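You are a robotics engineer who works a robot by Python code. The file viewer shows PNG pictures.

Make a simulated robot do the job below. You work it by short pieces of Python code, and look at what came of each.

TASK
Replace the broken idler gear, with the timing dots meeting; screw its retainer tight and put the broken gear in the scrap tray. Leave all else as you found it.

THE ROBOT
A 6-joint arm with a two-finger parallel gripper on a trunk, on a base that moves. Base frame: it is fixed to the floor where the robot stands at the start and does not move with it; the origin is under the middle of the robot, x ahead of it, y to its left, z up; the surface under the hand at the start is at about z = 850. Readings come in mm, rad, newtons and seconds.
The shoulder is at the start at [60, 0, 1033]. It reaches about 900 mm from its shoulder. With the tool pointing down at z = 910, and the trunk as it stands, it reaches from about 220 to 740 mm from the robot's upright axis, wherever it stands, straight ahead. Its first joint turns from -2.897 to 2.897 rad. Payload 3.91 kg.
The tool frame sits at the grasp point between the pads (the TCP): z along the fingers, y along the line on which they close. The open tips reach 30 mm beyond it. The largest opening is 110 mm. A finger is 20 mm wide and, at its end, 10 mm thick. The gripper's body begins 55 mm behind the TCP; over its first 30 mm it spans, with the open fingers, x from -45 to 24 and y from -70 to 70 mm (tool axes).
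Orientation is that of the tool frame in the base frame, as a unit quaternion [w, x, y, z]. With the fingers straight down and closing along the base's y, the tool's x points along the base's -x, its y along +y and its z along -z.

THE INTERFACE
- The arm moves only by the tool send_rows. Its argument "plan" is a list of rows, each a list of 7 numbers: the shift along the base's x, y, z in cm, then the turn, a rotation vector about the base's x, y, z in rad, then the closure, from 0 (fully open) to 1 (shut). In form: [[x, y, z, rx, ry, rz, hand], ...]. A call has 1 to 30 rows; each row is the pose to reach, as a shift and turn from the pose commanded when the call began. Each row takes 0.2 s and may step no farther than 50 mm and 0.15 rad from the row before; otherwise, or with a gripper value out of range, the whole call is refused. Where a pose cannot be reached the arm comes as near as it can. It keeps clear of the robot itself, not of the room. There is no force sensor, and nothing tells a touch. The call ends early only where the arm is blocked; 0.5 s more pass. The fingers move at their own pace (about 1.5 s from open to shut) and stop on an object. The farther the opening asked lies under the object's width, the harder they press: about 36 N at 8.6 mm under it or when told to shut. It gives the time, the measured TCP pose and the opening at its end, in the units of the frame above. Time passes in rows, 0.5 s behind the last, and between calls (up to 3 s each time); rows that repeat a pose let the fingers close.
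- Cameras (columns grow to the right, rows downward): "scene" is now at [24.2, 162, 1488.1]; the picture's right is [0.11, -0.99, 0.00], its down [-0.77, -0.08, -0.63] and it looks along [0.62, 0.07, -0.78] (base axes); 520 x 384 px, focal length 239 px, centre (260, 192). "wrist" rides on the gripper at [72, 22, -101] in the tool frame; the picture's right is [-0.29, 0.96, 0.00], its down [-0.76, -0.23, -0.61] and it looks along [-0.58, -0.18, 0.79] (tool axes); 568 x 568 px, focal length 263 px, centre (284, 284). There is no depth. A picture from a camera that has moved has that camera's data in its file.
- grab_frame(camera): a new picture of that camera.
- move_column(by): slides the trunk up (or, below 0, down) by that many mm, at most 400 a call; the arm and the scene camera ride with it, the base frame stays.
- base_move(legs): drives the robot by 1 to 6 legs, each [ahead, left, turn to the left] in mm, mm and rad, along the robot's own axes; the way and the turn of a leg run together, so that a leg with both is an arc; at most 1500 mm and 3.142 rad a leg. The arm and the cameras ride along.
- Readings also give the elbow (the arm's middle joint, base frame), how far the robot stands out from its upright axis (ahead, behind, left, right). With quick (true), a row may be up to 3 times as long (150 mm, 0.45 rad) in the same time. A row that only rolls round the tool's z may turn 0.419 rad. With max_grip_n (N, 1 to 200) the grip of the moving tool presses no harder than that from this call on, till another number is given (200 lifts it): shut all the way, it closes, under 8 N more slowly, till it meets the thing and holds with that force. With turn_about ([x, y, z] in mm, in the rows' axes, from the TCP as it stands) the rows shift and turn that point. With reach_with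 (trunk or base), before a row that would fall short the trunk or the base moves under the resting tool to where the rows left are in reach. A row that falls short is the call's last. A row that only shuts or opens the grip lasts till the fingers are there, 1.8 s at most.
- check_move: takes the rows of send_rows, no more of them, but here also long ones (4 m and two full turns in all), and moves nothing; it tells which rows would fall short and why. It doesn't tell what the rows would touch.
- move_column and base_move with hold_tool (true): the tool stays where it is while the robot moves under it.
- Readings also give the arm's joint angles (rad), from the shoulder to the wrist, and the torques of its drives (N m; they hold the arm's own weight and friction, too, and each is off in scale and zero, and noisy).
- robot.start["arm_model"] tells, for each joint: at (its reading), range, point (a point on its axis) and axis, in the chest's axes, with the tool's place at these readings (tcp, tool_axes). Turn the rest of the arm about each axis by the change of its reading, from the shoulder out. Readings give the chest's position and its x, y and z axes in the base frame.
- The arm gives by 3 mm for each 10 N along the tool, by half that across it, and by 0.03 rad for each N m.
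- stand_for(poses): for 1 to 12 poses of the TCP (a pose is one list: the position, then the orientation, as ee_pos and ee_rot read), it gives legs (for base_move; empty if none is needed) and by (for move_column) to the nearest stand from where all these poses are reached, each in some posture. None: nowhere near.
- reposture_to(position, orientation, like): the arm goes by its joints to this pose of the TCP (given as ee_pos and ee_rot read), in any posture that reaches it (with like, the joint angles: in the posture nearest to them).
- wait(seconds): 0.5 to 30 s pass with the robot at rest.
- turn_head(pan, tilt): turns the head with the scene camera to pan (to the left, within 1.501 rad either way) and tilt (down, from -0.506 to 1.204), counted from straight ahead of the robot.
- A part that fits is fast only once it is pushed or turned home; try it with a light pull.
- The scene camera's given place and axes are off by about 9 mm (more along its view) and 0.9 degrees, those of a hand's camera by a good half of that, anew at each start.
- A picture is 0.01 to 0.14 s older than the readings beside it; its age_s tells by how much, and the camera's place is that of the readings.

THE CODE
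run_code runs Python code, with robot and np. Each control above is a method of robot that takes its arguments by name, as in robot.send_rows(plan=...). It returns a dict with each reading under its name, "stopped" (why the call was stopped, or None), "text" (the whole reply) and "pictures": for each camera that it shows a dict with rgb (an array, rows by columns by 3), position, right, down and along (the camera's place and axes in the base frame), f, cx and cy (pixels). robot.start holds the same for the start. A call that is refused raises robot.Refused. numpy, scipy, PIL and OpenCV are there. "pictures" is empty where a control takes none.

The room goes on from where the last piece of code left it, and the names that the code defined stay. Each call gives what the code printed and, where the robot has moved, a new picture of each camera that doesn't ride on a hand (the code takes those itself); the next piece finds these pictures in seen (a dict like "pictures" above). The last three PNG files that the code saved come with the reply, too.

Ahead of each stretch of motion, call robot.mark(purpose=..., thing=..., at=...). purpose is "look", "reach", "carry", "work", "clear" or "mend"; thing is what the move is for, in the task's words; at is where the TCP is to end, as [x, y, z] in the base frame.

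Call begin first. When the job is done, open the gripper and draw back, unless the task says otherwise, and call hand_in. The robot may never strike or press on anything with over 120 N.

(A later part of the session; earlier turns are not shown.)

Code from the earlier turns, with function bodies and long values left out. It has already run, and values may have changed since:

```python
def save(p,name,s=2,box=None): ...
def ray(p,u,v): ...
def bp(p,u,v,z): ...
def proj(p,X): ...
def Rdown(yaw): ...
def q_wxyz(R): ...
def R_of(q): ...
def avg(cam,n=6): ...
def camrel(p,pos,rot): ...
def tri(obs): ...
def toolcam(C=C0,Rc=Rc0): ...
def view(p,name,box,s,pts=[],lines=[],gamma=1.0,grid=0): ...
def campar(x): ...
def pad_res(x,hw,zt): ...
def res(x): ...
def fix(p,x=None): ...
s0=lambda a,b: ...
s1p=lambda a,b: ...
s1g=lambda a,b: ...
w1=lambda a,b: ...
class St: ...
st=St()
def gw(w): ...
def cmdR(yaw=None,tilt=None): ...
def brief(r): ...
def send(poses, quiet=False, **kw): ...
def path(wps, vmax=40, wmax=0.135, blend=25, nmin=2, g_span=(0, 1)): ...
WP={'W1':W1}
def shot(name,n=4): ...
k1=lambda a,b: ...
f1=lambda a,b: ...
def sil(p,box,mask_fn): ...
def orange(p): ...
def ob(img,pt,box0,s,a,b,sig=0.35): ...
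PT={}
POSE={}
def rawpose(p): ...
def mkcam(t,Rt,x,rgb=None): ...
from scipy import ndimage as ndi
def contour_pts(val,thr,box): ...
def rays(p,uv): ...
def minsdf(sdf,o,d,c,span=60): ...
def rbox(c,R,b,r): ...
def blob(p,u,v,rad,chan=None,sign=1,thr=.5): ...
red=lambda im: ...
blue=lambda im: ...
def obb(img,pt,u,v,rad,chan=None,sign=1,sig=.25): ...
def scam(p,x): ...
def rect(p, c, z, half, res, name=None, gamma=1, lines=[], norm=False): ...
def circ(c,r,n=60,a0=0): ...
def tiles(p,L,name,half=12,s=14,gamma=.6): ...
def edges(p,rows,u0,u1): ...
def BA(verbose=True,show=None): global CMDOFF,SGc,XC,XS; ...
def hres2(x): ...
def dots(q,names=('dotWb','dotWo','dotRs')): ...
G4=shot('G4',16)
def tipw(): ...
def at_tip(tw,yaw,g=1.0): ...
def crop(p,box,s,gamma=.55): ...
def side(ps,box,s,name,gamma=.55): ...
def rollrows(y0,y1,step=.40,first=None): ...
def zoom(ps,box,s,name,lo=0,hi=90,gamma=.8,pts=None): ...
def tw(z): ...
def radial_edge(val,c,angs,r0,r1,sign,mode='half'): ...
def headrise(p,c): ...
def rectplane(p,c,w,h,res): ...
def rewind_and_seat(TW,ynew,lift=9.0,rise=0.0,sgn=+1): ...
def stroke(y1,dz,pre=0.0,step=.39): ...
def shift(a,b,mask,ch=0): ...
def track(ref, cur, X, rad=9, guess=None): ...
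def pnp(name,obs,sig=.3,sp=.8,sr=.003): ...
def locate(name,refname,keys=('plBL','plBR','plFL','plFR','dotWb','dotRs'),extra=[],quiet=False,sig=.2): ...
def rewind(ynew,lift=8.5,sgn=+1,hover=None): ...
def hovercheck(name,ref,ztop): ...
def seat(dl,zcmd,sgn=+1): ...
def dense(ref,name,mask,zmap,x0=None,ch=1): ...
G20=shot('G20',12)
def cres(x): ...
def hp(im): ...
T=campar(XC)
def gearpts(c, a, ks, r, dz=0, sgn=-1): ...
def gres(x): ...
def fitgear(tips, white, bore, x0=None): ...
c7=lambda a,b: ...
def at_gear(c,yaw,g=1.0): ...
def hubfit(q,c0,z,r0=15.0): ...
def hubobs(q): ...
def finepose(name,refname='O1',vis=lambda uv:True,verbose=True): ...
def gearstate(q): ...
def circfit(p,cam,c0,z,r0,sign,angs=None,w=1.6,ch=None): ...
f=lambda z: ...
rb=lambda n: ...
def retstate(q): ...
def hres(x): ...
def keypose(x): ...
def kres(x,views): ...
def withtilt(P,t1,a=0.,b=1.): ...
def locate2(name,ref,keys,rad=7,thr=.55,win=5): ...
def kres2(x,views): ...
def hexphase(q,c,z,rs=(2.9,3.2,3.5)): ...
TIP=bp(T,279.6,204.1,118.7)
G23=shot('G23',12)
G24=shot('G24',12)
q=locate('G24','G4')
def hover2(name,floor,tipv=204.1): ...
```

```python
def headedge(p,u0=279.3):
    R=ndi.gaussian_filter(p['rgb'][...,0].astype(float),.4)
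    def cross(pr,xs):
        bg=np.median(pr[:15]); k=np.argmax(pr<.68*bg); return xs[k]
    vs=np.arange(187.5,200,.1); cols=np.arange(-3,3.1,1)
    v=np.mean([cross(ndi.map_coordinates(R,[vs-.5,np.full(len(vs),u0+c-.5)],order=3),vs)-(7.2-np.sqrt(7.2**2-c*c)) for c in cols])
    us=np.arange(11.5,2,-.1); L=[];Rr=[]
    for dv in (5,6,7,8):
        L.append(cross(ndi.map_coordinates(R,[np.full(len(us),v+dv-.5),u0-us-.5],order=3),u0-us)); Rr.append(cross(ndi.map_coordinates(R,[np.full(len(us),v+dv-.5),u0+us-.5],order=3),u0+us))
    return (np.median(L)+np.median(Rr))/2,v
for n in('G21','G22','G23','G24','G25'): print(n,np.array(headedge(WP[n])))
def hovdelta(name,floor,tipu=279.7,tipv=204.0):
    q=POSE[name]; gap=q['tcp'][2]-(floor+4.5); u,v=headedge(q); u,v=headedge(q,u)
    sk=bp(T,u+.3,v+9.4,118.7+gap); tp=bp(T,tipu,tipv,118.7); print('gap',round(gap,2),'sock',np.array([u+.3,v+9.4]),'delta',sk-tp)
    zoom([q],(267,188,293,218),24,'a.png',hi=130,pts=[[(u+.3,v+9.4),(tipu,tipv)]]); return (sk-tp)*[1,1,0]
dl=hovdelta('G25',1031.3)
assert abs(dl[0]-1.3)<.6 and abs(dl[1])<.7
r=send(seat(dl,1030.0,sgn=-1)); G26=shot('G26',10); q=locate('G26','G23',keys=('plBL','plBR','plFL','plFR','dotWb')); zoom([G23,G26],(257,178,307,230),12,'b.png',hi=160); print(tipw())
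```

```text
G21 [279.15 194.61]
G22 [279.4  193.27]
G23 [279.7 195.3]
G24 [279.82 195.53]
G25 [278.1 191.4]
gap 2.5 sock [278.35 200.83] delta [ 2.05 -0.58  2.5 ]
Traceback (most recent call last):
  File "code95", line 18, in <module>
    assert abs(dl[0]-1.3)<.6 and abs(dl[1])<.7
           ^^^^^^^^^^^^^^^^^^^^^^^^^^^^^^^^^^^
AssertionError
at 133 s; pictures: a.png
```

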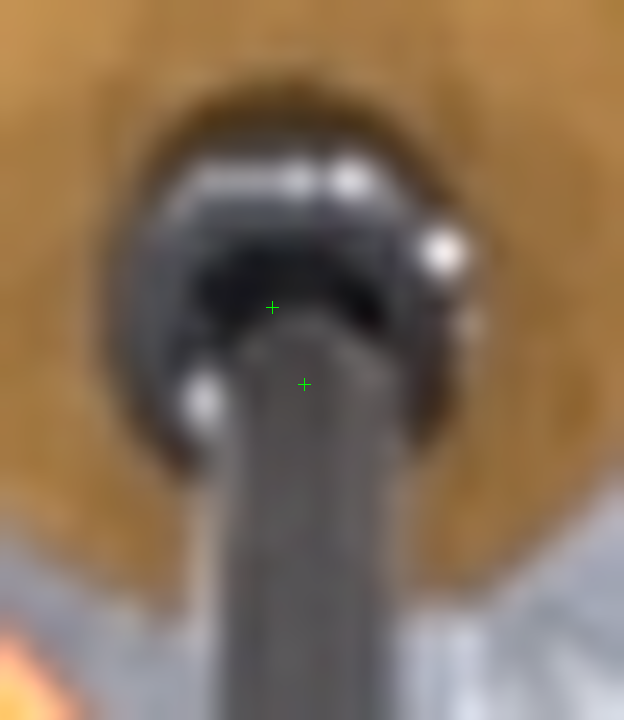

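```python
def hovdelta(name,floor,tipu=279.7,tipv=204.0):
    q=POSE[name]; gap=q['tcp'][2]-(floor+4.5); u,v=headedge(q); u,v=headedge(q,u)
    R=ndi.gaussian_filter(q['rgb'][...,0].astype(float),.4); us=np.arange(u-11.5,u,.1)
    ul=np.median([us[np.argmax((pr:=ndi.map_coordinates(R,[np.full(len(us),v+dv-.5),us-.5],order=3))<.68*np.median(pr[:15]))] for dv in (7,8,9,10)]); u=ul+7.7
    sk=bp(T,u,v+10.0,118.7+gap); tp=bp(T,tipu,tipv,118.7); print('gap',round(gap,2),'sock',np.array([u,v+10.0]),'delta',sk-tp)
    zoom([q],(267,188,293,218),24,'a.png',hi=130,pts=[[(u,v+10),(tipu,tipv)]]); return (sk-tp)*[1,1,0]
hovdelta('G22',1032.5); dl=hovdelta('G25',1031.3)
r=send(seat([1.4,-.1,0],1030.0,sgn=-1)); G26=shot('G26',10); q=locate('G26','G23',keys=('plBL','plBR','plFL','plFR','dotWb')); zoom([G23,G26],(257,178,307,230),12,'b.png',hi=160); print(tipw())
```

```text
gap 2.77 sock [279.75 203.27] delta [-0.38 -0.1   2.77]
gap 2.5 sock [278.95 201.43] delta [ 1.42 -0.25  2.5 ]
t 134.6 stopped None pos [772.2, 420.5, 1031.6] cmd [ 773.64  420.03 1030.  ] yaw 2.476 w 17.2
  q [-0.517, 0.375, 0.0, 1.553, 0.007, 1.208, -2.251] tau [0.92, -11.79, 0.47, -5.08, -0.63, 0.19, 0.11] chest z 1032.4
G26 tcp from cam [ 773.18  419.27 1031.58] - cmd [-0.46 -0.75  1.58] rot err mrad [ 5.28 -3.27 -1.82]
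G26 n 3 maxres 0.1 tcp [ 772.87  418.74 1031.32] -cmd [-0.77 -1.29  1.32] rot [ 5.03 -3.88 -3.22]
[774.1  420.46 911.3 ]
at 135 s; pictures: scene, a.png, b.png
```

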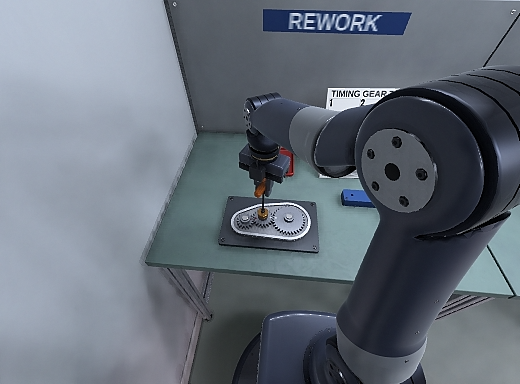

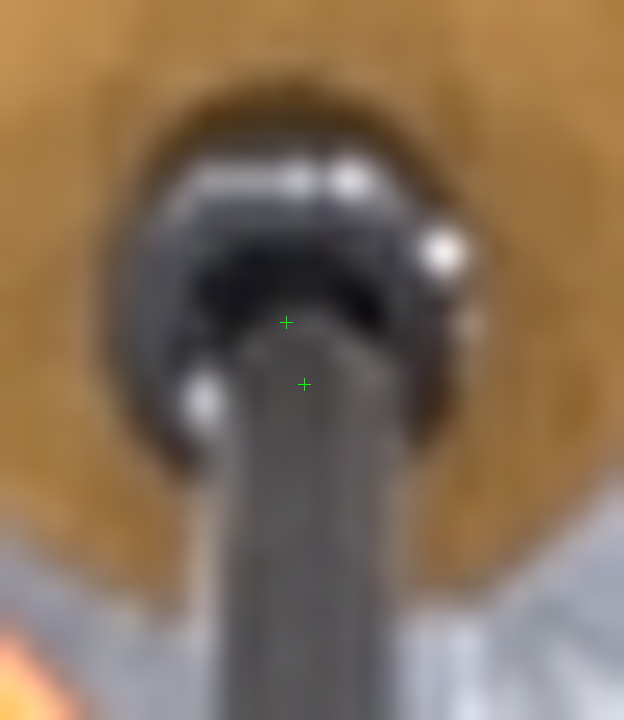

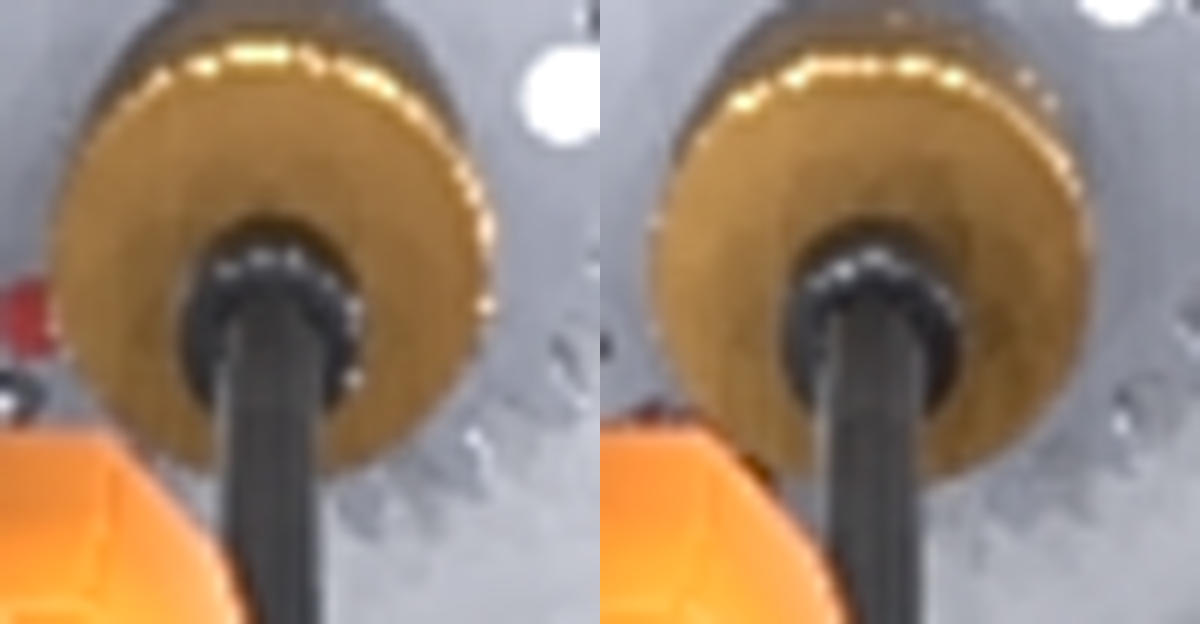

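```python
KEYS=('plBL','plBR','plFL','plFR','dotWb')
TW=np.array([773.3,420.9,0])
r=send(stroke(-2.66,-1.05,0)); G27=shot('G27',10); q=locate('G27','G24',keys=KEYS); floor=q['tcp'][2]
assert r['stopped'] is None and 1029.6<floor<1030.9
r=send(rewind(-2.66+5.336,lift=8.3,sgn=-1)); shot('G28',16); locate('G28','G26',keys=KEYS); dl=hovdelta('G28',floor)
```

```text
t 138.0 stopped None pos [773.4, 419.5, 1030.7] cmd [ 773.51  420.3  1028.95] yaw -2.66 w 17.2
  q [-0.52, 0.384, 0.0, 1.545, 0.0, 1.216, 2.889] tau [0.35, -12.88, -0.03, -6.34, 0.43, -0.77, 0.08] chest z 1032.3
G27 tcp from cam [ 774.5   419.17 1030.84] - cmd [ 0.99 -1.13  1.89] rot err mrad [-1.68  2.89  1.3 ]
G27 n 5 maxres 0.2 tcp [ 773.98  418.94 1030.29] -cmd [ 0.47 -1.36  1.34] rot [-1.4   4.94  2.04]
t 141.6 stopped None pos [773.4, 419.6, 1036.9] cmd [ 772.94  420.38 1037.55] yaw 2.676 w 17.2
  q [-0.524, 0.372, 0.0, 1.539, -0.003, 1.229, -2.442] tau [0.02, -15.02, 0.35, -6.18, 0.18, 0.11, 0.11] chest z 1032.3
G28 tcp from cam [ 773.99  419.92 1036.32] - cmd [ 1.05 -0.46 -1.23] rot err mrad [-4.82 -2.39 -1.71]
G28 n 3 maxres 0.04 tcp [ 773.71  419.76 1036.86] -cmd [ 0.77 -0.62 -0.69] rot [-5.31 -1.58 -3.17]
gap 2.07 sock [280.63 203.7 ] delta [-0.7   0.58  2.07]
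at 142 s; pictures: scene, a.png
```

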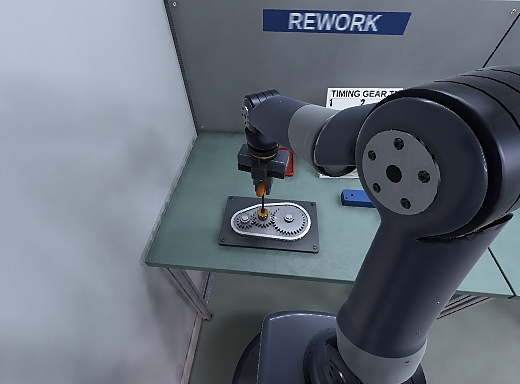

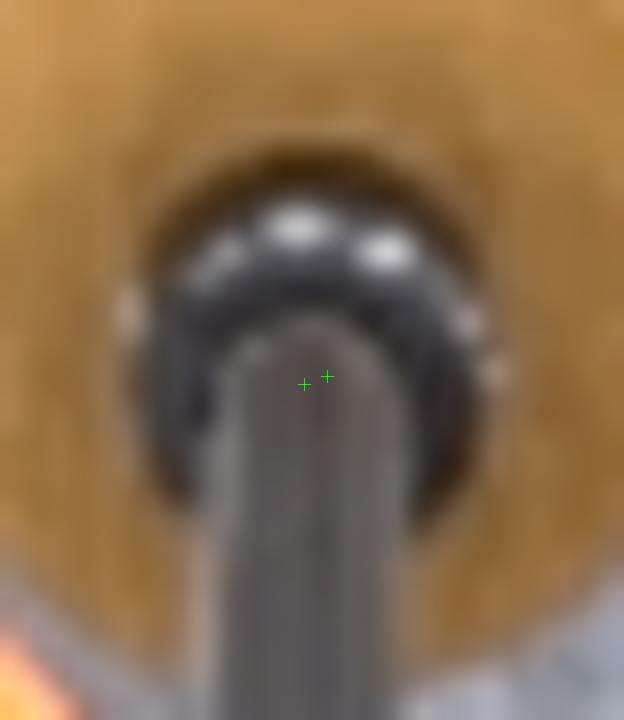

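```python
r=send(seat([-.4,.1,0],floor-1.3,sgn=-1)); shot('G29',6); q=locate('G29','G26',keys=KEYS)
assert abs(q['tcp'][2]-floor)<.9
TW=np.array([773.0,420.9,0])
r=send(stroke(-2.66,-1.05,0)); shot('G30',10); q=locate('G30','G24',keys=KEYS); floor=q['tcp'][2]
assert r['stopped'] is None and 1028.6<floor<1029.9
r=send(rewind(-2.66+5.336,lift=8.3,sgn=-1)); shot('G31',16); locate('G31','G26',keys=KEYS); dl=hovdelta('G31',floor,tipu=279.95)
```

```text
t 143.0 stopped None pos [773.9, 420.0, 1029.3] cmd [ 772.44  420.55 1028.99] yaw 2.476 w 17.2
  q [-0.52, 0.38, 0.0, 1.55, 0.003, 1.213, -2.253] tau [0.54, -12.13, 0.32, -5.2, 0.03, -0.18, 0.16] chest z 1032.3
G29 tcp from cam [ 773.49  419.73 1029.41] - cmd [ 1.05 -0.82  0.42] rot err mrad [0.32 2.09 3.83]
G29 n 4 maxres 1.05 tcp [ 773.73  419.14 1030.37] -cmd [ 1.29 -1.41  1.38] rot [1.58 2.61 3.68]
t 146.2 stopped None pos [771.8, 420.1, 1029.0] cmd [ 773.21  420.3  1027.94] yaw -2.66 w 17.2
  q [-0.524, 0.379, 0.0, 1.555, -0.003, 1.204, 2.899] tau [0.41, -11.84, 0.36, -5.1, -0.03, 0.02, 0.1] chest z 1032.3
G30 tcp from cam [ 773.44  418.93 1030.02] - cmd [ 0.23 -1.37  2.09] rot err mrad [-4.12 -4.57 -6.99]
G30 n 5 maxres 0.07 tcp [ 772.99  419.19 1029.23] -cmd [-0.21 -1.11  1.3 ] rot [-2.72 -4.02 -5.  ]
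t 149.8 stopped None pos [771.3, 421.0, 1036.5] cmd [ 772.64  420.38 1036.54] yaw 2.676 w 17.2
  q [-0.522, 0.372, 0.0, 1.543, -0.002, 1.227, -2.442] tau [0.07, -14.53, 0.38, -6.2, 0.1, 0.18, 0.01] chest z 1032.3
G31 tcp from cam [ 773.93  418.53 1035.46] - cmd [ 1.29 -1.85 -1.07] rot err mrad [-2.34 -2.15 -2.85]
G31 n 3 maxres 0.06 tcp [ 773.39  418.84 1035.77] -cmd [ 0.76 -1.55 -0.76] rot [-2.4   0.22 -4.11]
gap 2.04 sock [279.68 203.75] delta [-0.45 -0.4   2.04]
at 150 s; pictures: scene, a.png
```

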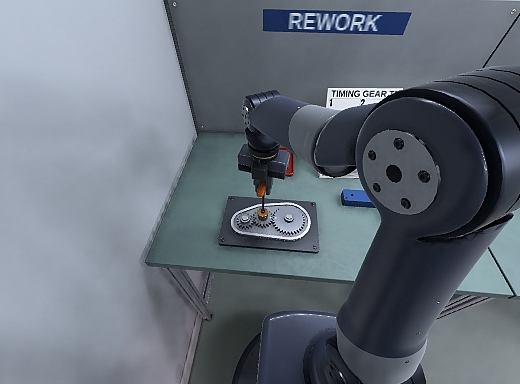

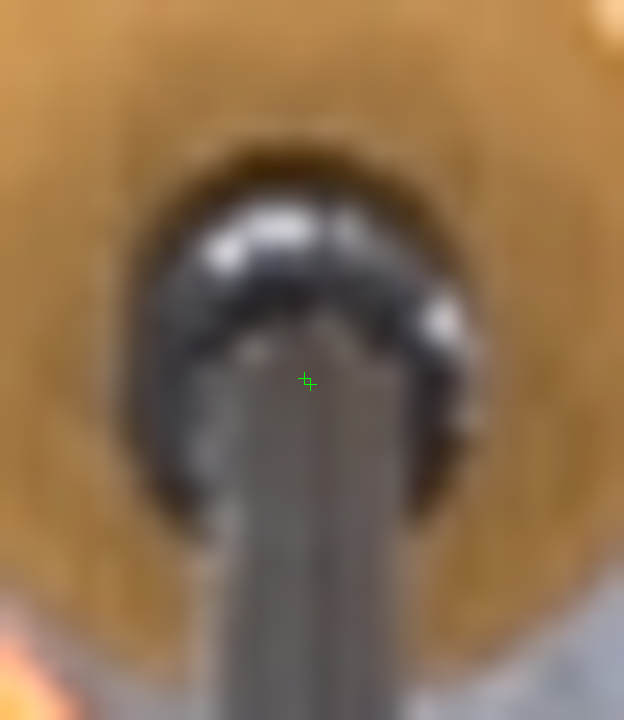

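```python
r=send(seat([-.25,-.35,0],floor-1.3,sgn=-1)); shot('G32',6); q=locate('G32','G26',keys=KEYS)
assert abs(q['tcp'][2]-floor)<.9
TW=np.array([773.0,420.9,0])
r=send(stroke(-2.66,-1.05,0)); shot('G33',10); q=locate('G33','G24',keys=KEYS); floor=q['tcp'][2]
assert r['stopped'] is None and 1027.6<floor<1028.9 and abs(r['joint torques'][6])<.25
r=send(rewind(-2.66+5.336,lift=8.3,sgn=-1)); shot('G34',16); locate('G34','G26',keys=KEYS); dl=hovdelta('G34',floor,tipu=279.95)
```

```text
t 151.2 stopped None pos [771.6, 421.0, 1029.0] cmd [ 772.48  420.89 1027.93] yaw 2.476 w 17.2
  q [-0.524, 0.377, 0.0, 1.557, -0.002, 1.204, -2.244] tau [0.34, -11.49, -0.04, -4.24, 0.38, 0.68, 0.07] chest z 1032.4
G32 tcp from cam [ 772.98  420.19 1029.25] - cmd [ 0.5  -0.7   1.32] rot err mrad [-1.96 -3.1  -0.46]
G32 n 4 maxres 1.01 tcp [ 773.47  419.12 1029.79] -cmd [ 0.99 -1.77  1.85] rot [ 1.74 -1.    0.  ]
t 154.5 stopped None pos [772.3, 420.4, 1028.2] cmd [ 773.21  420.3  1026.88] yaw -2.66 w 17.2
  q [-0.52, 0.38, 0.0, 1.557, 0.0, 1.203, 2.889] tau [-0.15, -13.23, 0.32, -4.94, 0.12, 0.31, 0.18] chest z 1032.3
G33 tcp from cam [ 775.14  418.61 1029.04] - cmd [ 1.93 -1.69  2.15] rot err mrad [-0.12 -3.64  0.19]
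G33 n 5 maxres 0.2 tcp [ 773.16  418.91 1028.18] -cmd [-0.05 -1.4   1.3 ] rot [ 0.21 -1.32  1.24]
t 158.2 stopped None pos [771.3, 421.9, 1035.6] cmd [ 772.64  420.38 1035.48] yaw 2.676 w 17.2
  q [-0.524, 0.374, 0.0, 1.545, -0.002, 1.227, -2.443] tau [0.48, -14.6, 0.31, -6.39, 0.16, 0.02, 0.16] chest z 1032.3
G34 tcp from cam [ 772.23  419.6  1035.06] - cmd [-0.41 -0.79 -0.42] rot err mrad [-5.03  0.27  0.16]
G34 n 3 maxres 0.09 tcp [ 772.16  419.82 1034.97] -cmd [-0.48 -0.56 -0.51] rot [-5.11  0.31 -0.23]
gap 2.29 sock [279.1  202.18] delta [ 0.9  -0.5   2.29]
at 158 s; pictures: scene, a.png
```

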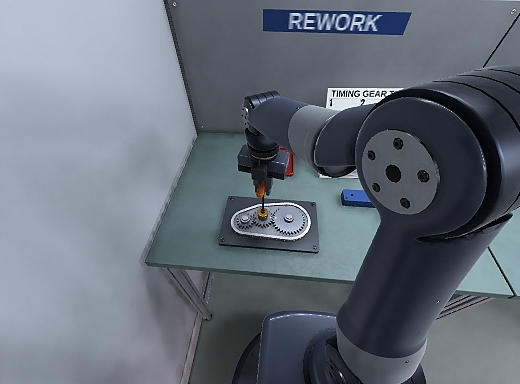

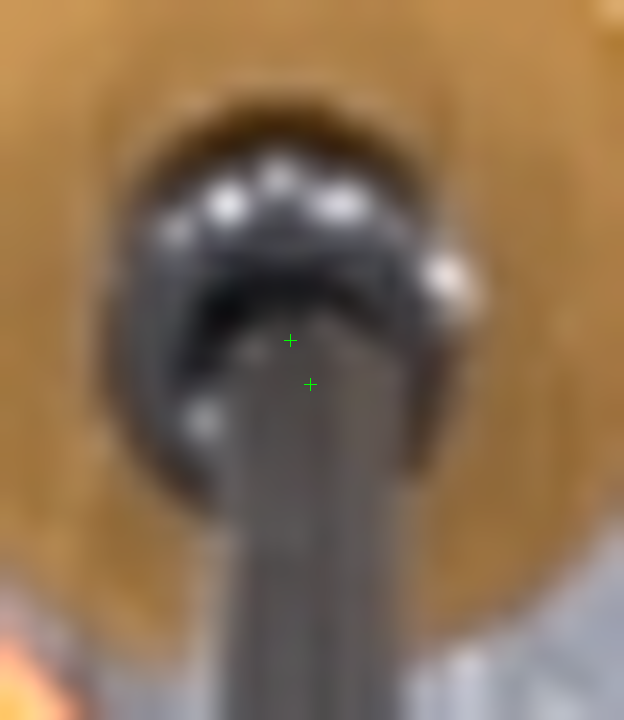

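```python
r=send(seat([.8,-.5,0],floor-1.3,sgn=-1)); shot('G35',6); q=locate('G35','G26',keys=KEYS)
assert abs(q['tcp'][2]-floor)<.9
TW=np.array([773.1,420.9,0])
r=send(stroke(-0.2,-.55,0,step=.34)); shot('G36',8); zoom([WP['G35'],WP['G36']],(225,170,325,360),5,'a.png',hi=200)
```

```text
t 159.6 stopped None pos [771.9, 422.3, 1028.6] cmd [ 773.48  420.55 1026.88] yaw 2.476 w 17.2
  q [-0.522, 0.377, 0.0, 1.562, 0.002, 1.196, -2.25] tau [0.45, -11.91, 0.14, -4.58, 0.21, 0.09, 0.06] chest z 1032.4
G35 tcp from cam [ 773.02  419.7  1027.68] - cmd [-0.47 -0.85  0.8 ] rot err mrad [ 1.43 -7.25  2.52]
G35 n 4 maxres 1.36 tcp [ 773.24  418.78 1028.59] -cmd [-0.24 -1.78  1.71] rot [ 4.29 -2.61  3.08]
t 161.7 stopped None pos [774.0, 421.5, 1028.2] cmd [ 773.31  421.49 1026.33] yaw -0.2 w 17.2
  q [-0.524, 0.382, 0.0, 1.557, -0.002, 1.197, 0.433] tau [0.6, -11.06, -0.02, -4.47, 0.4, 0.71, 0.07] chest z 1032.3
G36 tcp from cam [ 773.87  420.62 1027.78] - cmd [ 0.55 -0.88  1.45] rot err mrad [ 0.1  -4.23 -1.75]
at 162 s; pictures: scene, a.png
```

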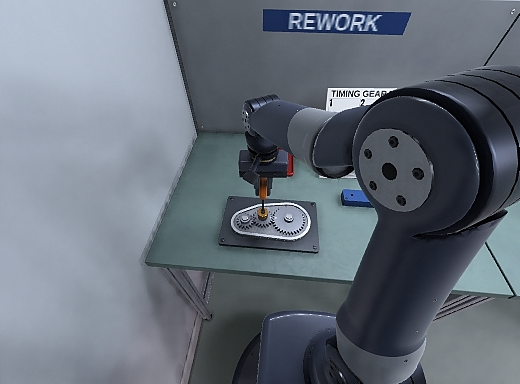

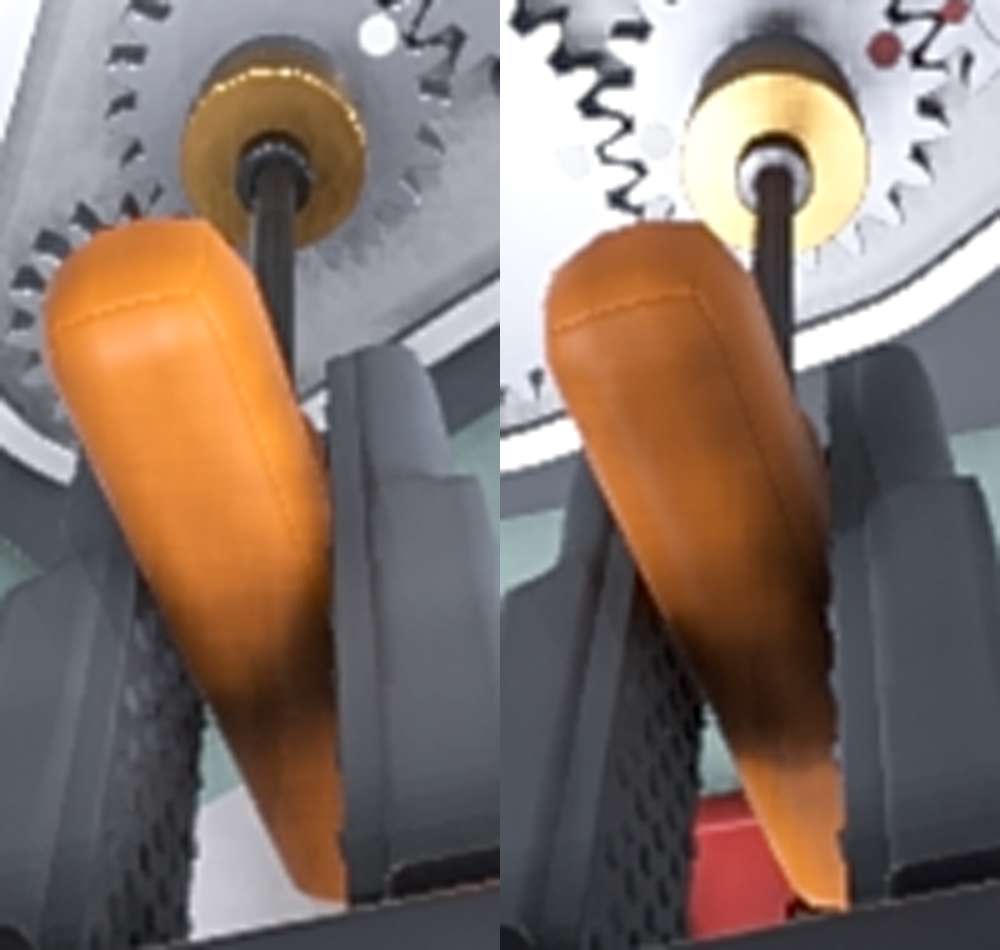

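```python
def turnby(a,n=2,dz=0.):
    y0=st.yaw; W_=np.r_[TW[:2],tipw()[2]]
    return send([at_tip(W_+[0,0,dz*(i+1)/n],y0-a*(i+1)/n) for i in range(n)],quiet=True)
def tq(r):
    yerr=(R_of(r['ee_rot'])*cmdR().inv()).as_rotvec()[2]
    print('yaw',round(st.yaw,3),'lag',round(yerr,3),'tau7',r['joint torques'][6],'w',r['grip_width'],'z',r['ee_pos'][2],'stopped',r['stopped'],'tau',r['joint torques']); return r['joint torques'][6]-.08,yerr
while st.yaw>-2.4:
    r=turnby(.28,2,-.04); t7,lag=tq(r)
    if abs(t7)>.17 or r['grip_width']>17.6 or r['stopped'] or abs(lag)>.02: break
shot('G37',8); zoom([WP['G36'],WP['G37']],(225,170,325,360),5,'a.png',hi=230)
```

```text
yaw -0.48 lag -0.009 tau7 0.11 w 17.2 z 1028.2 stopped None tau [-0.55, -11.56, 0.24, -4.25, 0.79, 0.76, 0.11]
yaw -0.76 lag -0.007 tau7 0.09 w 17.2 z 1028.1 stopped None tau [-1.22, -11.51, 0.14, -4.26, 0.92, 0.72, 0.09]
yaw -1.04 lag -0.004 tau7 0.22 w 17.2 z 1028.2 stopped None tau [-0.77, -11.88, 0.2, -4.27, 0.88, 0.83, 0.22]
yaw -1.32 lag 0.003 tau7 0.23 w 17.2 z 1028.1 stopped None tau [-0.28, -12.29, 0.38, -3.77, 0.5, 0.89, 0.23]
yaw -1.6 lag 0.004 tau7 0.27 w 17.2 z 1028.1 stopped None tau [0.3, -11.75, 0.42, -4.35, 0.42, 0.49, 0.27]
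G37 tcp from cam [ 773.71  420.17 1028.44] - cmd [-0.01 -0.62  2.31] rot err mrad [-3.49 -4.74  1.56]
at 166 s; pictures: scene, a.png
```

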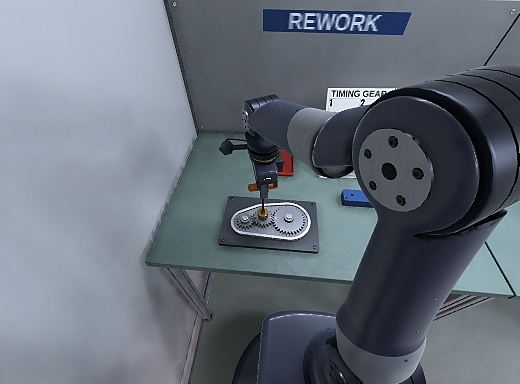

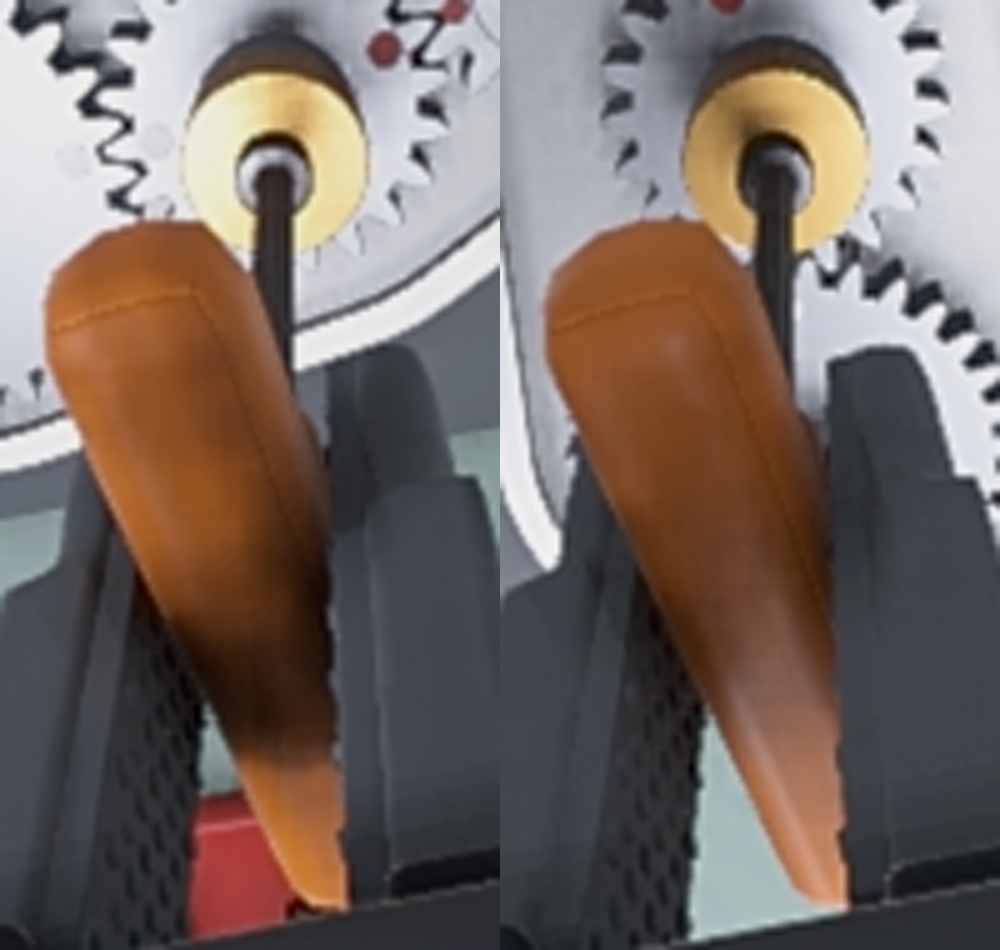

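```python
while st.yaw>-2.5:
    r=turnby(.2,2,0); t7,lag=tq(r)
    if abs(t7)>.33 or r['grip_width']>17.7 or r['stopped'] or abs(lag)>.025: break
shot('G38',8); zoom([WP['G37'],WP['G38']],(225,170,325,360),5,'a.png',hi=230)
```

```text
yaw -1.8 lag 0.005 tau7 0.34 w 17.2 z 1028.1 stopped None tau [-0.08, -11.65, 0.36, -4.73, 0.8, 0.44, 0.34]
yaw -2.0 lag 0.009 tau7 0.41 w 17.2 z 1028.1 stopped None tau [-0.66, -12.21, 0.44, -5.54, 0.61, 0.31, 0.41]
yaw -2.2 lag 0.008 tau7 0.45 w 17.2 z 1027.1 stopped None tau [0.05, -11.5, 0.25, -4.3, 0.49, 0.35, 0.45]
G38 tcp from cam [ 773.88  419.6  1028.26] - cmd [ 0.33 -0.86  2.13] rot err mrad [-0.42 -4.44  8.6 ]
at 168 s; pictures: scene, a.png
```

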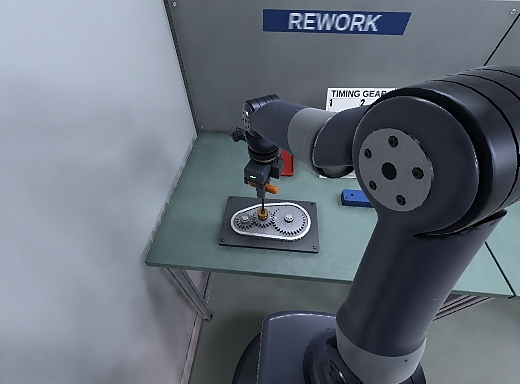

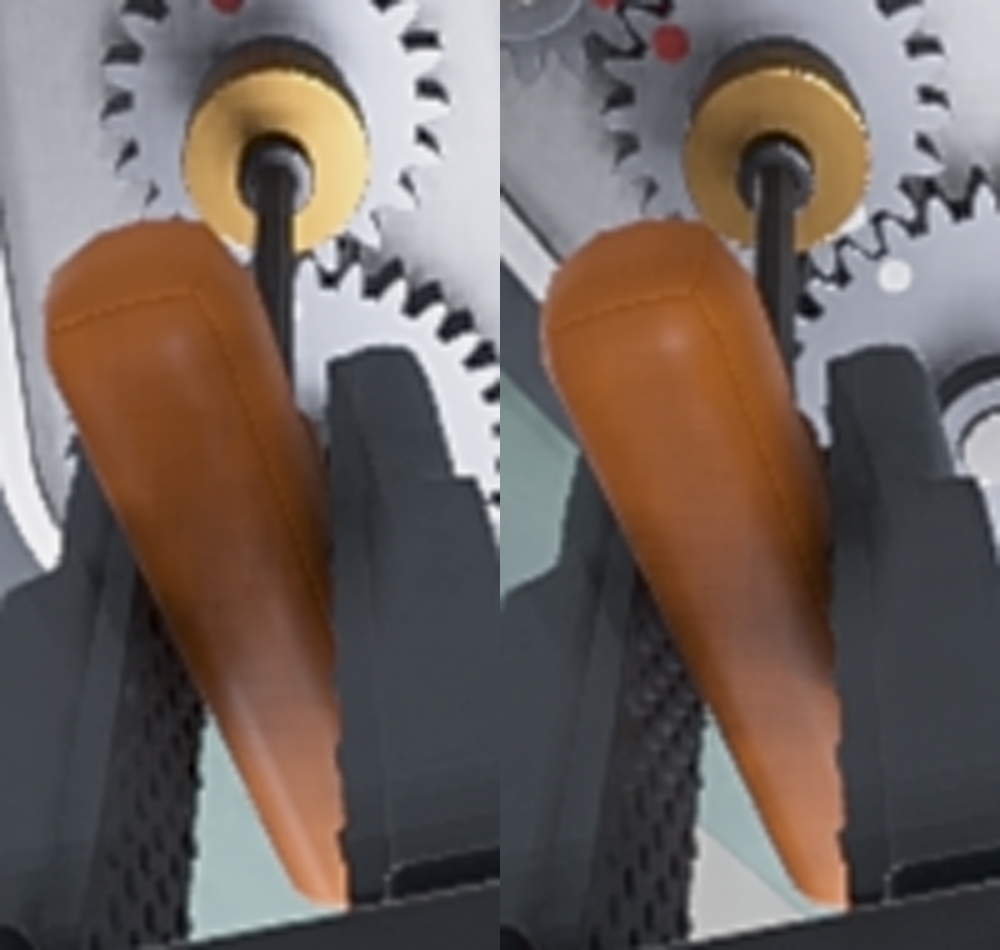

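```python
q=locate('G38','G5',keys=KEYS)
while st.yaw>-2.62:
    r=turnby(.17,2,0); t7,lag=tq(r)
    if abs(t7)>.8 or r['grip_width']>18.2 or r['stopped'] or abs(lag)>.04: break
shot('G39',12); q=locate('G39','G24',keys=KEYS); zoom([WP['G33'],WP['G39']],(225,170,325,360),5,'a.png',hi=230)
```

```text
G38 n 3 maxres 0.18 tcp [ 773.05  419.77 1027.46] -cmd [-0.5  -0.69  1.33] rot [-2.59 -3.32 13.29]
yaw -2.37 lag 0.017 tau7 0.53 w 17.2 z 1027.1 stopped None tau [0.54, -13.68, 0.26, -4.89, 0.17, 0.32, 0.53]
yaw -2.54 lag 0.016 tau7 0.57 w 17.2 z 1027.1 stopped None tau [0.28, -12.89, 0.21, -5.21, 0.3, 0.44, 0.57]
yaw -2.71 lag 0.018 tau7 0.64 w 17.2 z 1027.1 stopped None tau [0.43, -12.87, 0.52, -5.35, 0.38, 0.56, 0.64]
G39 tcp from cam [ 774.54  418.79 1027.77] - cmd [ 1.26 -1.51  1.64] rot err mrad [-2.35  1.98 16.18]
G39 n 5 maxres 0.17 tcp [ 773.86  419.43 1027.62] -cmd [ 0.58 -0.86  1.49] rot [-1.83  4.5  18.4 ]
at 170 s; pictures: scene, a.png
```

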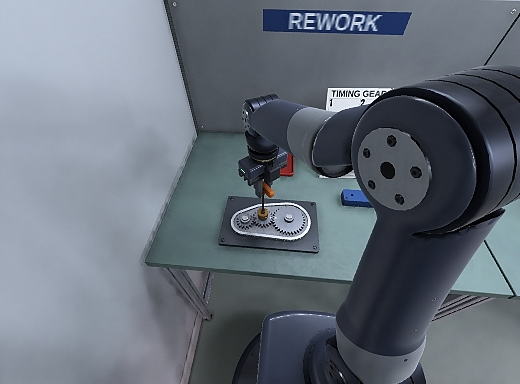

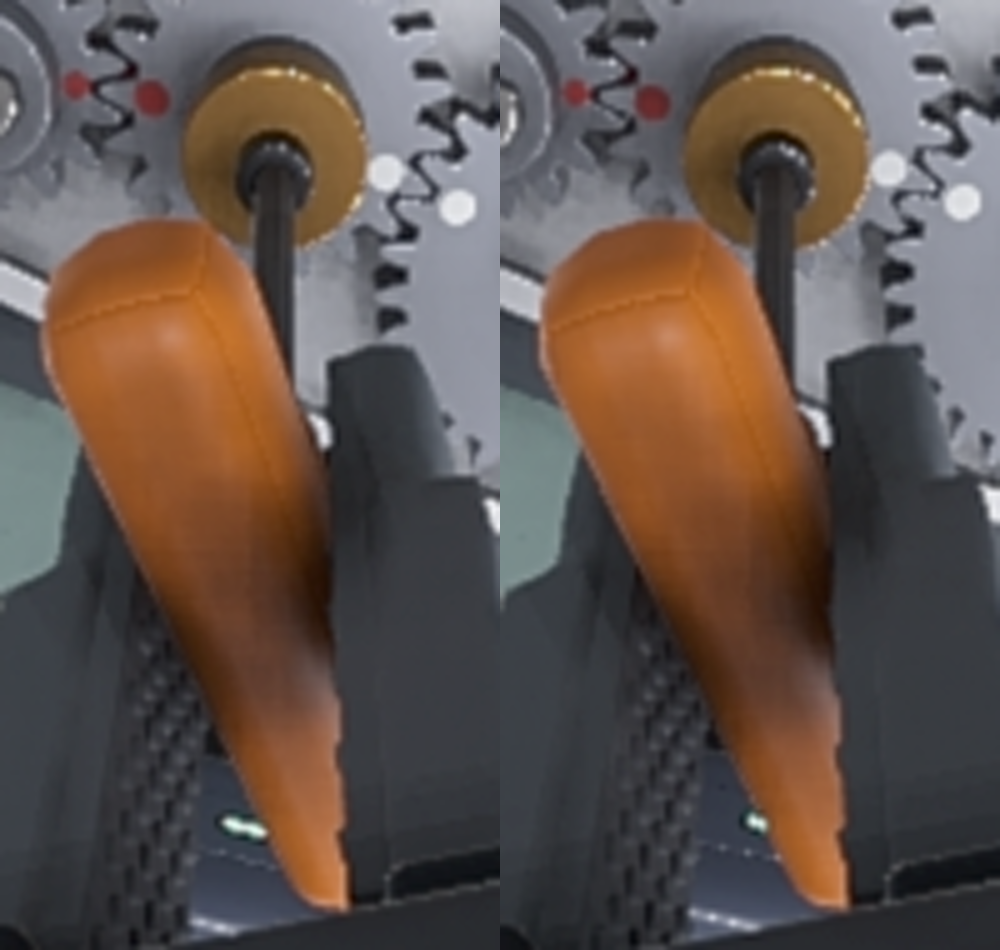

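```python
floor=1027.55; TW=np.array([773.1,420.8,0])
y0=st.yaw; W_=np.r_[TW[:2],tipw()[2]]
P=[at_tip(W_+[0,0,1.0],y0+.07),at_tip(W_+[0,0,4.5],y0+.12),at_tip(W_+[0,0,8.4],y0+.13)]+[at_tip(W_+[0,0,8.7],y) for y in rollrows(y0+.13,-0.49)]
r=send(P); shot('G40',16); locate('G40','G24',keys=KEYS); dl=hovdelta('G40',floor,tipu=279.95)
```

```text
t 172.2 stopped None pos [773.1, 421.8, 1035.5] cmd [ 773.47  421.31 1034.83] yaw -0.49 w 17.2
  q [-0.525, 0.374, 0.0, 1.541, -0.003, 1.225, 0.726] tau [0.24, -14.32, 0.36, -6.05, 0.23, 0.11, 0.11] chest z 1032.3
G40 tcp from cam [ 773.74  420.91 1035.23] - cmd [ 0.27 -0.4   0.4 ] rot err mrad [-4.42  0.06 -2.31]
G40 n 2 maxres 0.27 tcp [ 773.52  421.5  1036.92] -cmd [0.04 0.19 2.09] rot [-6.08 -0.37 -3.45]
gap 4.87 sock [282.38 203.4 ] delta [-1.8   1.56  4.87]
at 172 s; pictures: scene, a.png
```

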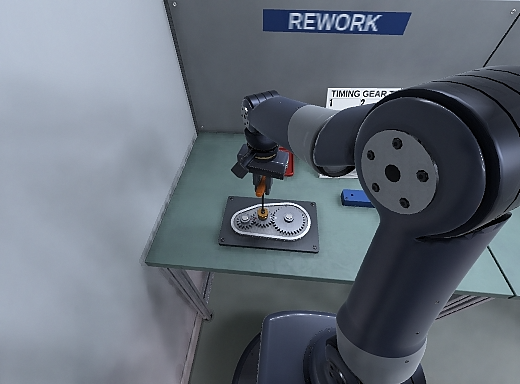

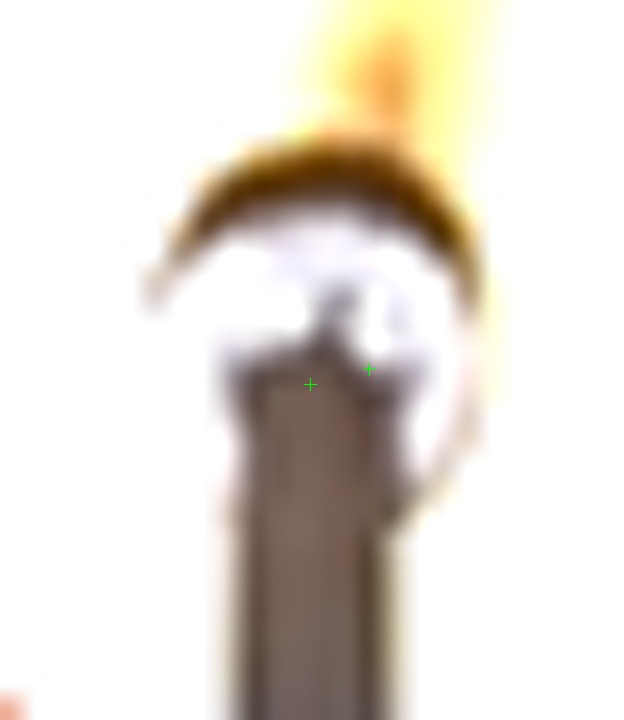

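```python
zoom([WP['G36'],WP['G40']],(267,188,293,218),24,'a.png',hi=255,gamma=1.2)
```

```text
at 172 s; pictures: a.png
```

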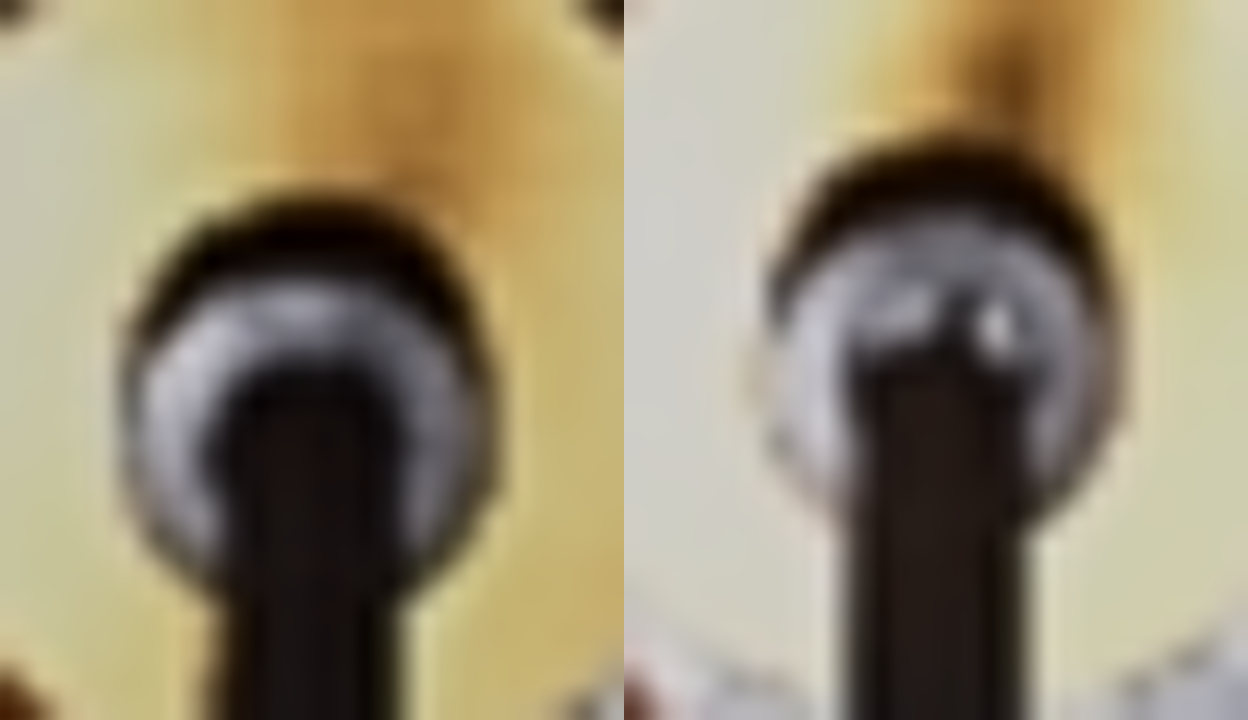

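```python
r=send(seat([-.7,.15,0],floor-1.5,sgn=-1)); tq(r); shot('G41',6); zoom([WP['G36'],WP['G41']],(267,188,293,218),24,'a.png',hi=255,gamma=1.2); print(tipw())
```

```text
t 173.5 stopped None pos [772.3, 420.5, 1029.6] cmd [ 774.26  421.03 1026.05] yaw -0.69 w 17.2
  q [-0.525, 0.38, 0.0, 1.555, -0.005, 1.201, 0.906] tau [0.15, -9.74, 0.36, -4.39, 0.98, 0.02, 0.59] chest z 1032.4
yaw -0.69 lag 0.019 tau7 0.59 w 17.2 z 1029.6 stopped None tau [0.15, -9.74, 0.36, -4.39, 0.98, 0.02, 0.59]
G41 tcp from cam [ 774.29  420.6  1028.27] - cmd [ 0.03 -0.43  2.22] rot err mrad [-2.32 -5.25 19.45]
[773.79 420.6  907.35]
at 173 s; pictures: scene, a.png
```

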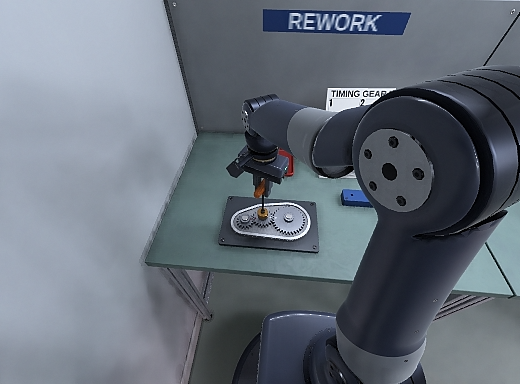

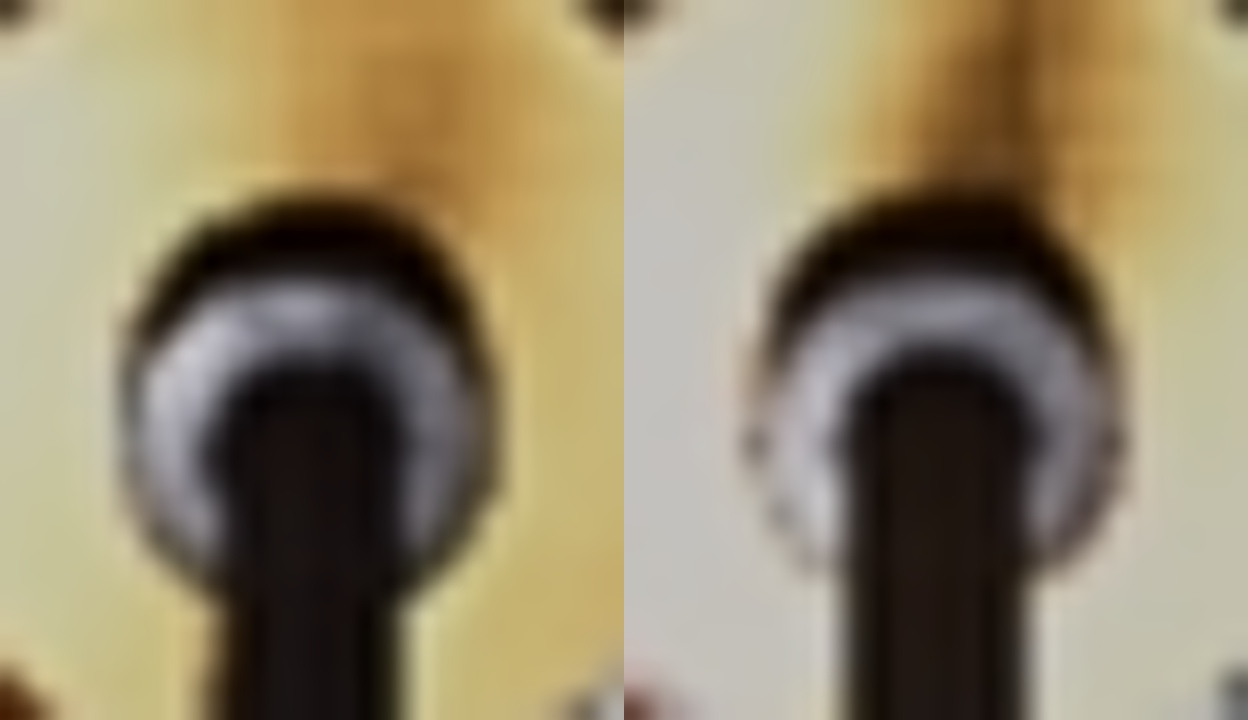

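```python
TW=np.array([773.4,420.5,0]); prev=.51
while st.yaw>-2.0:
    r=turnby(.18,2,0); t7,lag=tq(r)
    if t7>.85 or r['grip_width']>17.7 or r['stopped'] or abs(lag)>.04 or t7<prev-.15: break
    prev=t7
shot('G42',8); zoom([WP['G39'],WP['G42']],(225,170,325,360),5,'a.png',hi=230)
```

```text
yaw -0.87 lag 0.019 tau7 0.6 w 17.2 z 1029.6 stopped None tau [1.06, -10.47, 0.09, -4.39, 0.61, 0.44, 0.6]
yaw -1.05 lag 0.022 tau7 0.69 w 17.3 z 1029.6 stopped None tau [0.55, -10.62, 0.12, -4.4, 0.32, 0.5, 0.69]
yaw -1.23 lag 0.022 tau7 0.79 w 17.3 z 1029.5 stopped None tau [0.83, -11.38, 0.05, -3.87, 0.64, 0.27, 0.79]
yaw -1.41 lag 0.031 tau7 0.83 w 17.3 z 1029.5 stopped None tau [0.14, -12.0, 0.69, -4.15, 0.63, -0.26, 0.83]
yaw -1.59 lag 0.033 tau7 0.86 w 17.3 z 1029.5 stopped None tau [1.06, -11.2, 0.42, -4.46, 0.28, -0.2, 0.86]
yaw -1.77 lag 0.034 tau7 1.06 w 18.9 z 1029.4 stopped None tau [0.78, -11.62, 0.18, -4.32, 0.21, -0.55, 1.06]
G42 tcp from cam [ 773.92  419.07 1028.63] - cmd [-0.07 -1.22  2.58] rot err mrad [-0.42  0.08 33.97]
at 178 s; pictures: scene, a.png
```

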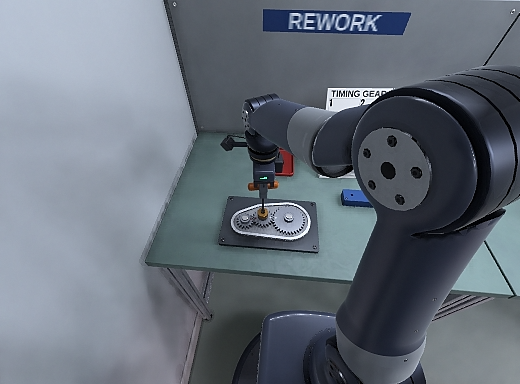

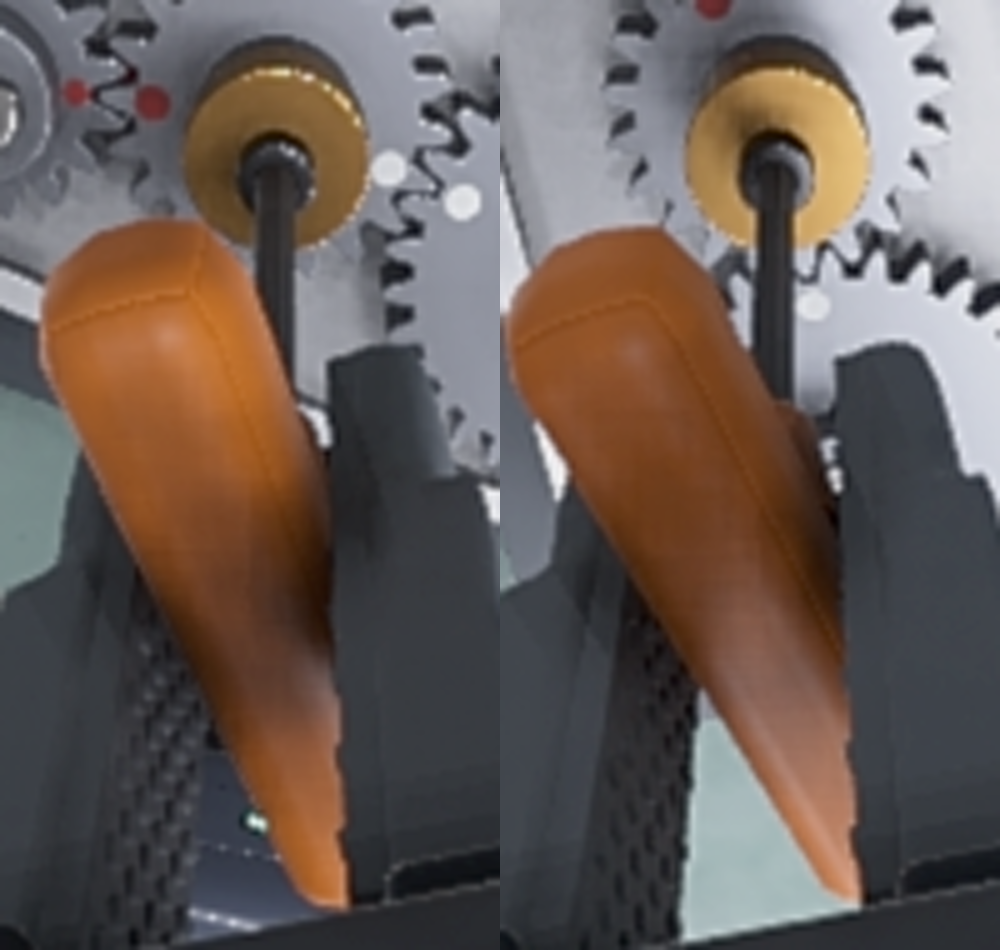

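```python
robot.mark(purpose='carry',thing='hex key back to its holder',at=[807,114,970])
W_=np.r_[TW[:2],tipw()[2]]; y0=st.yaw
P=[at_tip(W_+[0,0,1],y0+.11),at_tip(W_+[0,0,2.5],y0+.19),at_tip(W_+[0,0,8],y0+.2),at_tip(W_+[0,0,18],y0+.2)]
sv=(st.p.copy(),st.yaw); st.p,st.yaw=P[-1][0],P[-1][1]
e=at_tip([807.2,114.2,882.5],-1.951)
P+=path([([790,270,1050],-1.75,1),(e[0]+[0,0,22],-1.94,1),e],blend=40,vmax=38)
st.p,st.yaw=sv
r=send(P); H7=shot('H7',12); q=locate2('H7','K3',('hole','scrA','scrB','plBR')); zoom([H7],(262,180,302,230),16,'b.png',hi=200); save(H7,'a.png',2)
print('hole in tool',q['Rt'].T@(PT['keyhole']-q['tcp']),proj(q,PT['keyhole']))
```

```text
t 182.0 stopped None pos [804.9, 113.9, 1001.6] cmd [ 807.75  113.88 1001.2 ] yaw -1.951 w 17.2
  q [0.166, 0.59, 0.0, 1.333, 0.002, 1.218, 1.489] tau [0.8, -17.44, -0.06, -6.72, 0.21, 0.14, 0.02] chest z 1032.0
H7 tcp from cam [ 806.59  112.27 1003.53] - cmd [-1.16 -1.61  2.33] rot err mrad [ 0.25 -1.11  3.02]
H7 [('hole', np.float64(0.78)), ('scrA', np.float64(0.95)), ('scrB', np.float64(0.86)), ('plBR', np.float64(0.89))] maxres 4.18 tcp [ 806.61  113.41 1002.  ] -cmd [-1.13 -0.48  0.8 ]
hole in tool [  0.64   0.28 123.97] [280.49 200.96]
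at 182 s; pictures: scene, b.png, a.png
```

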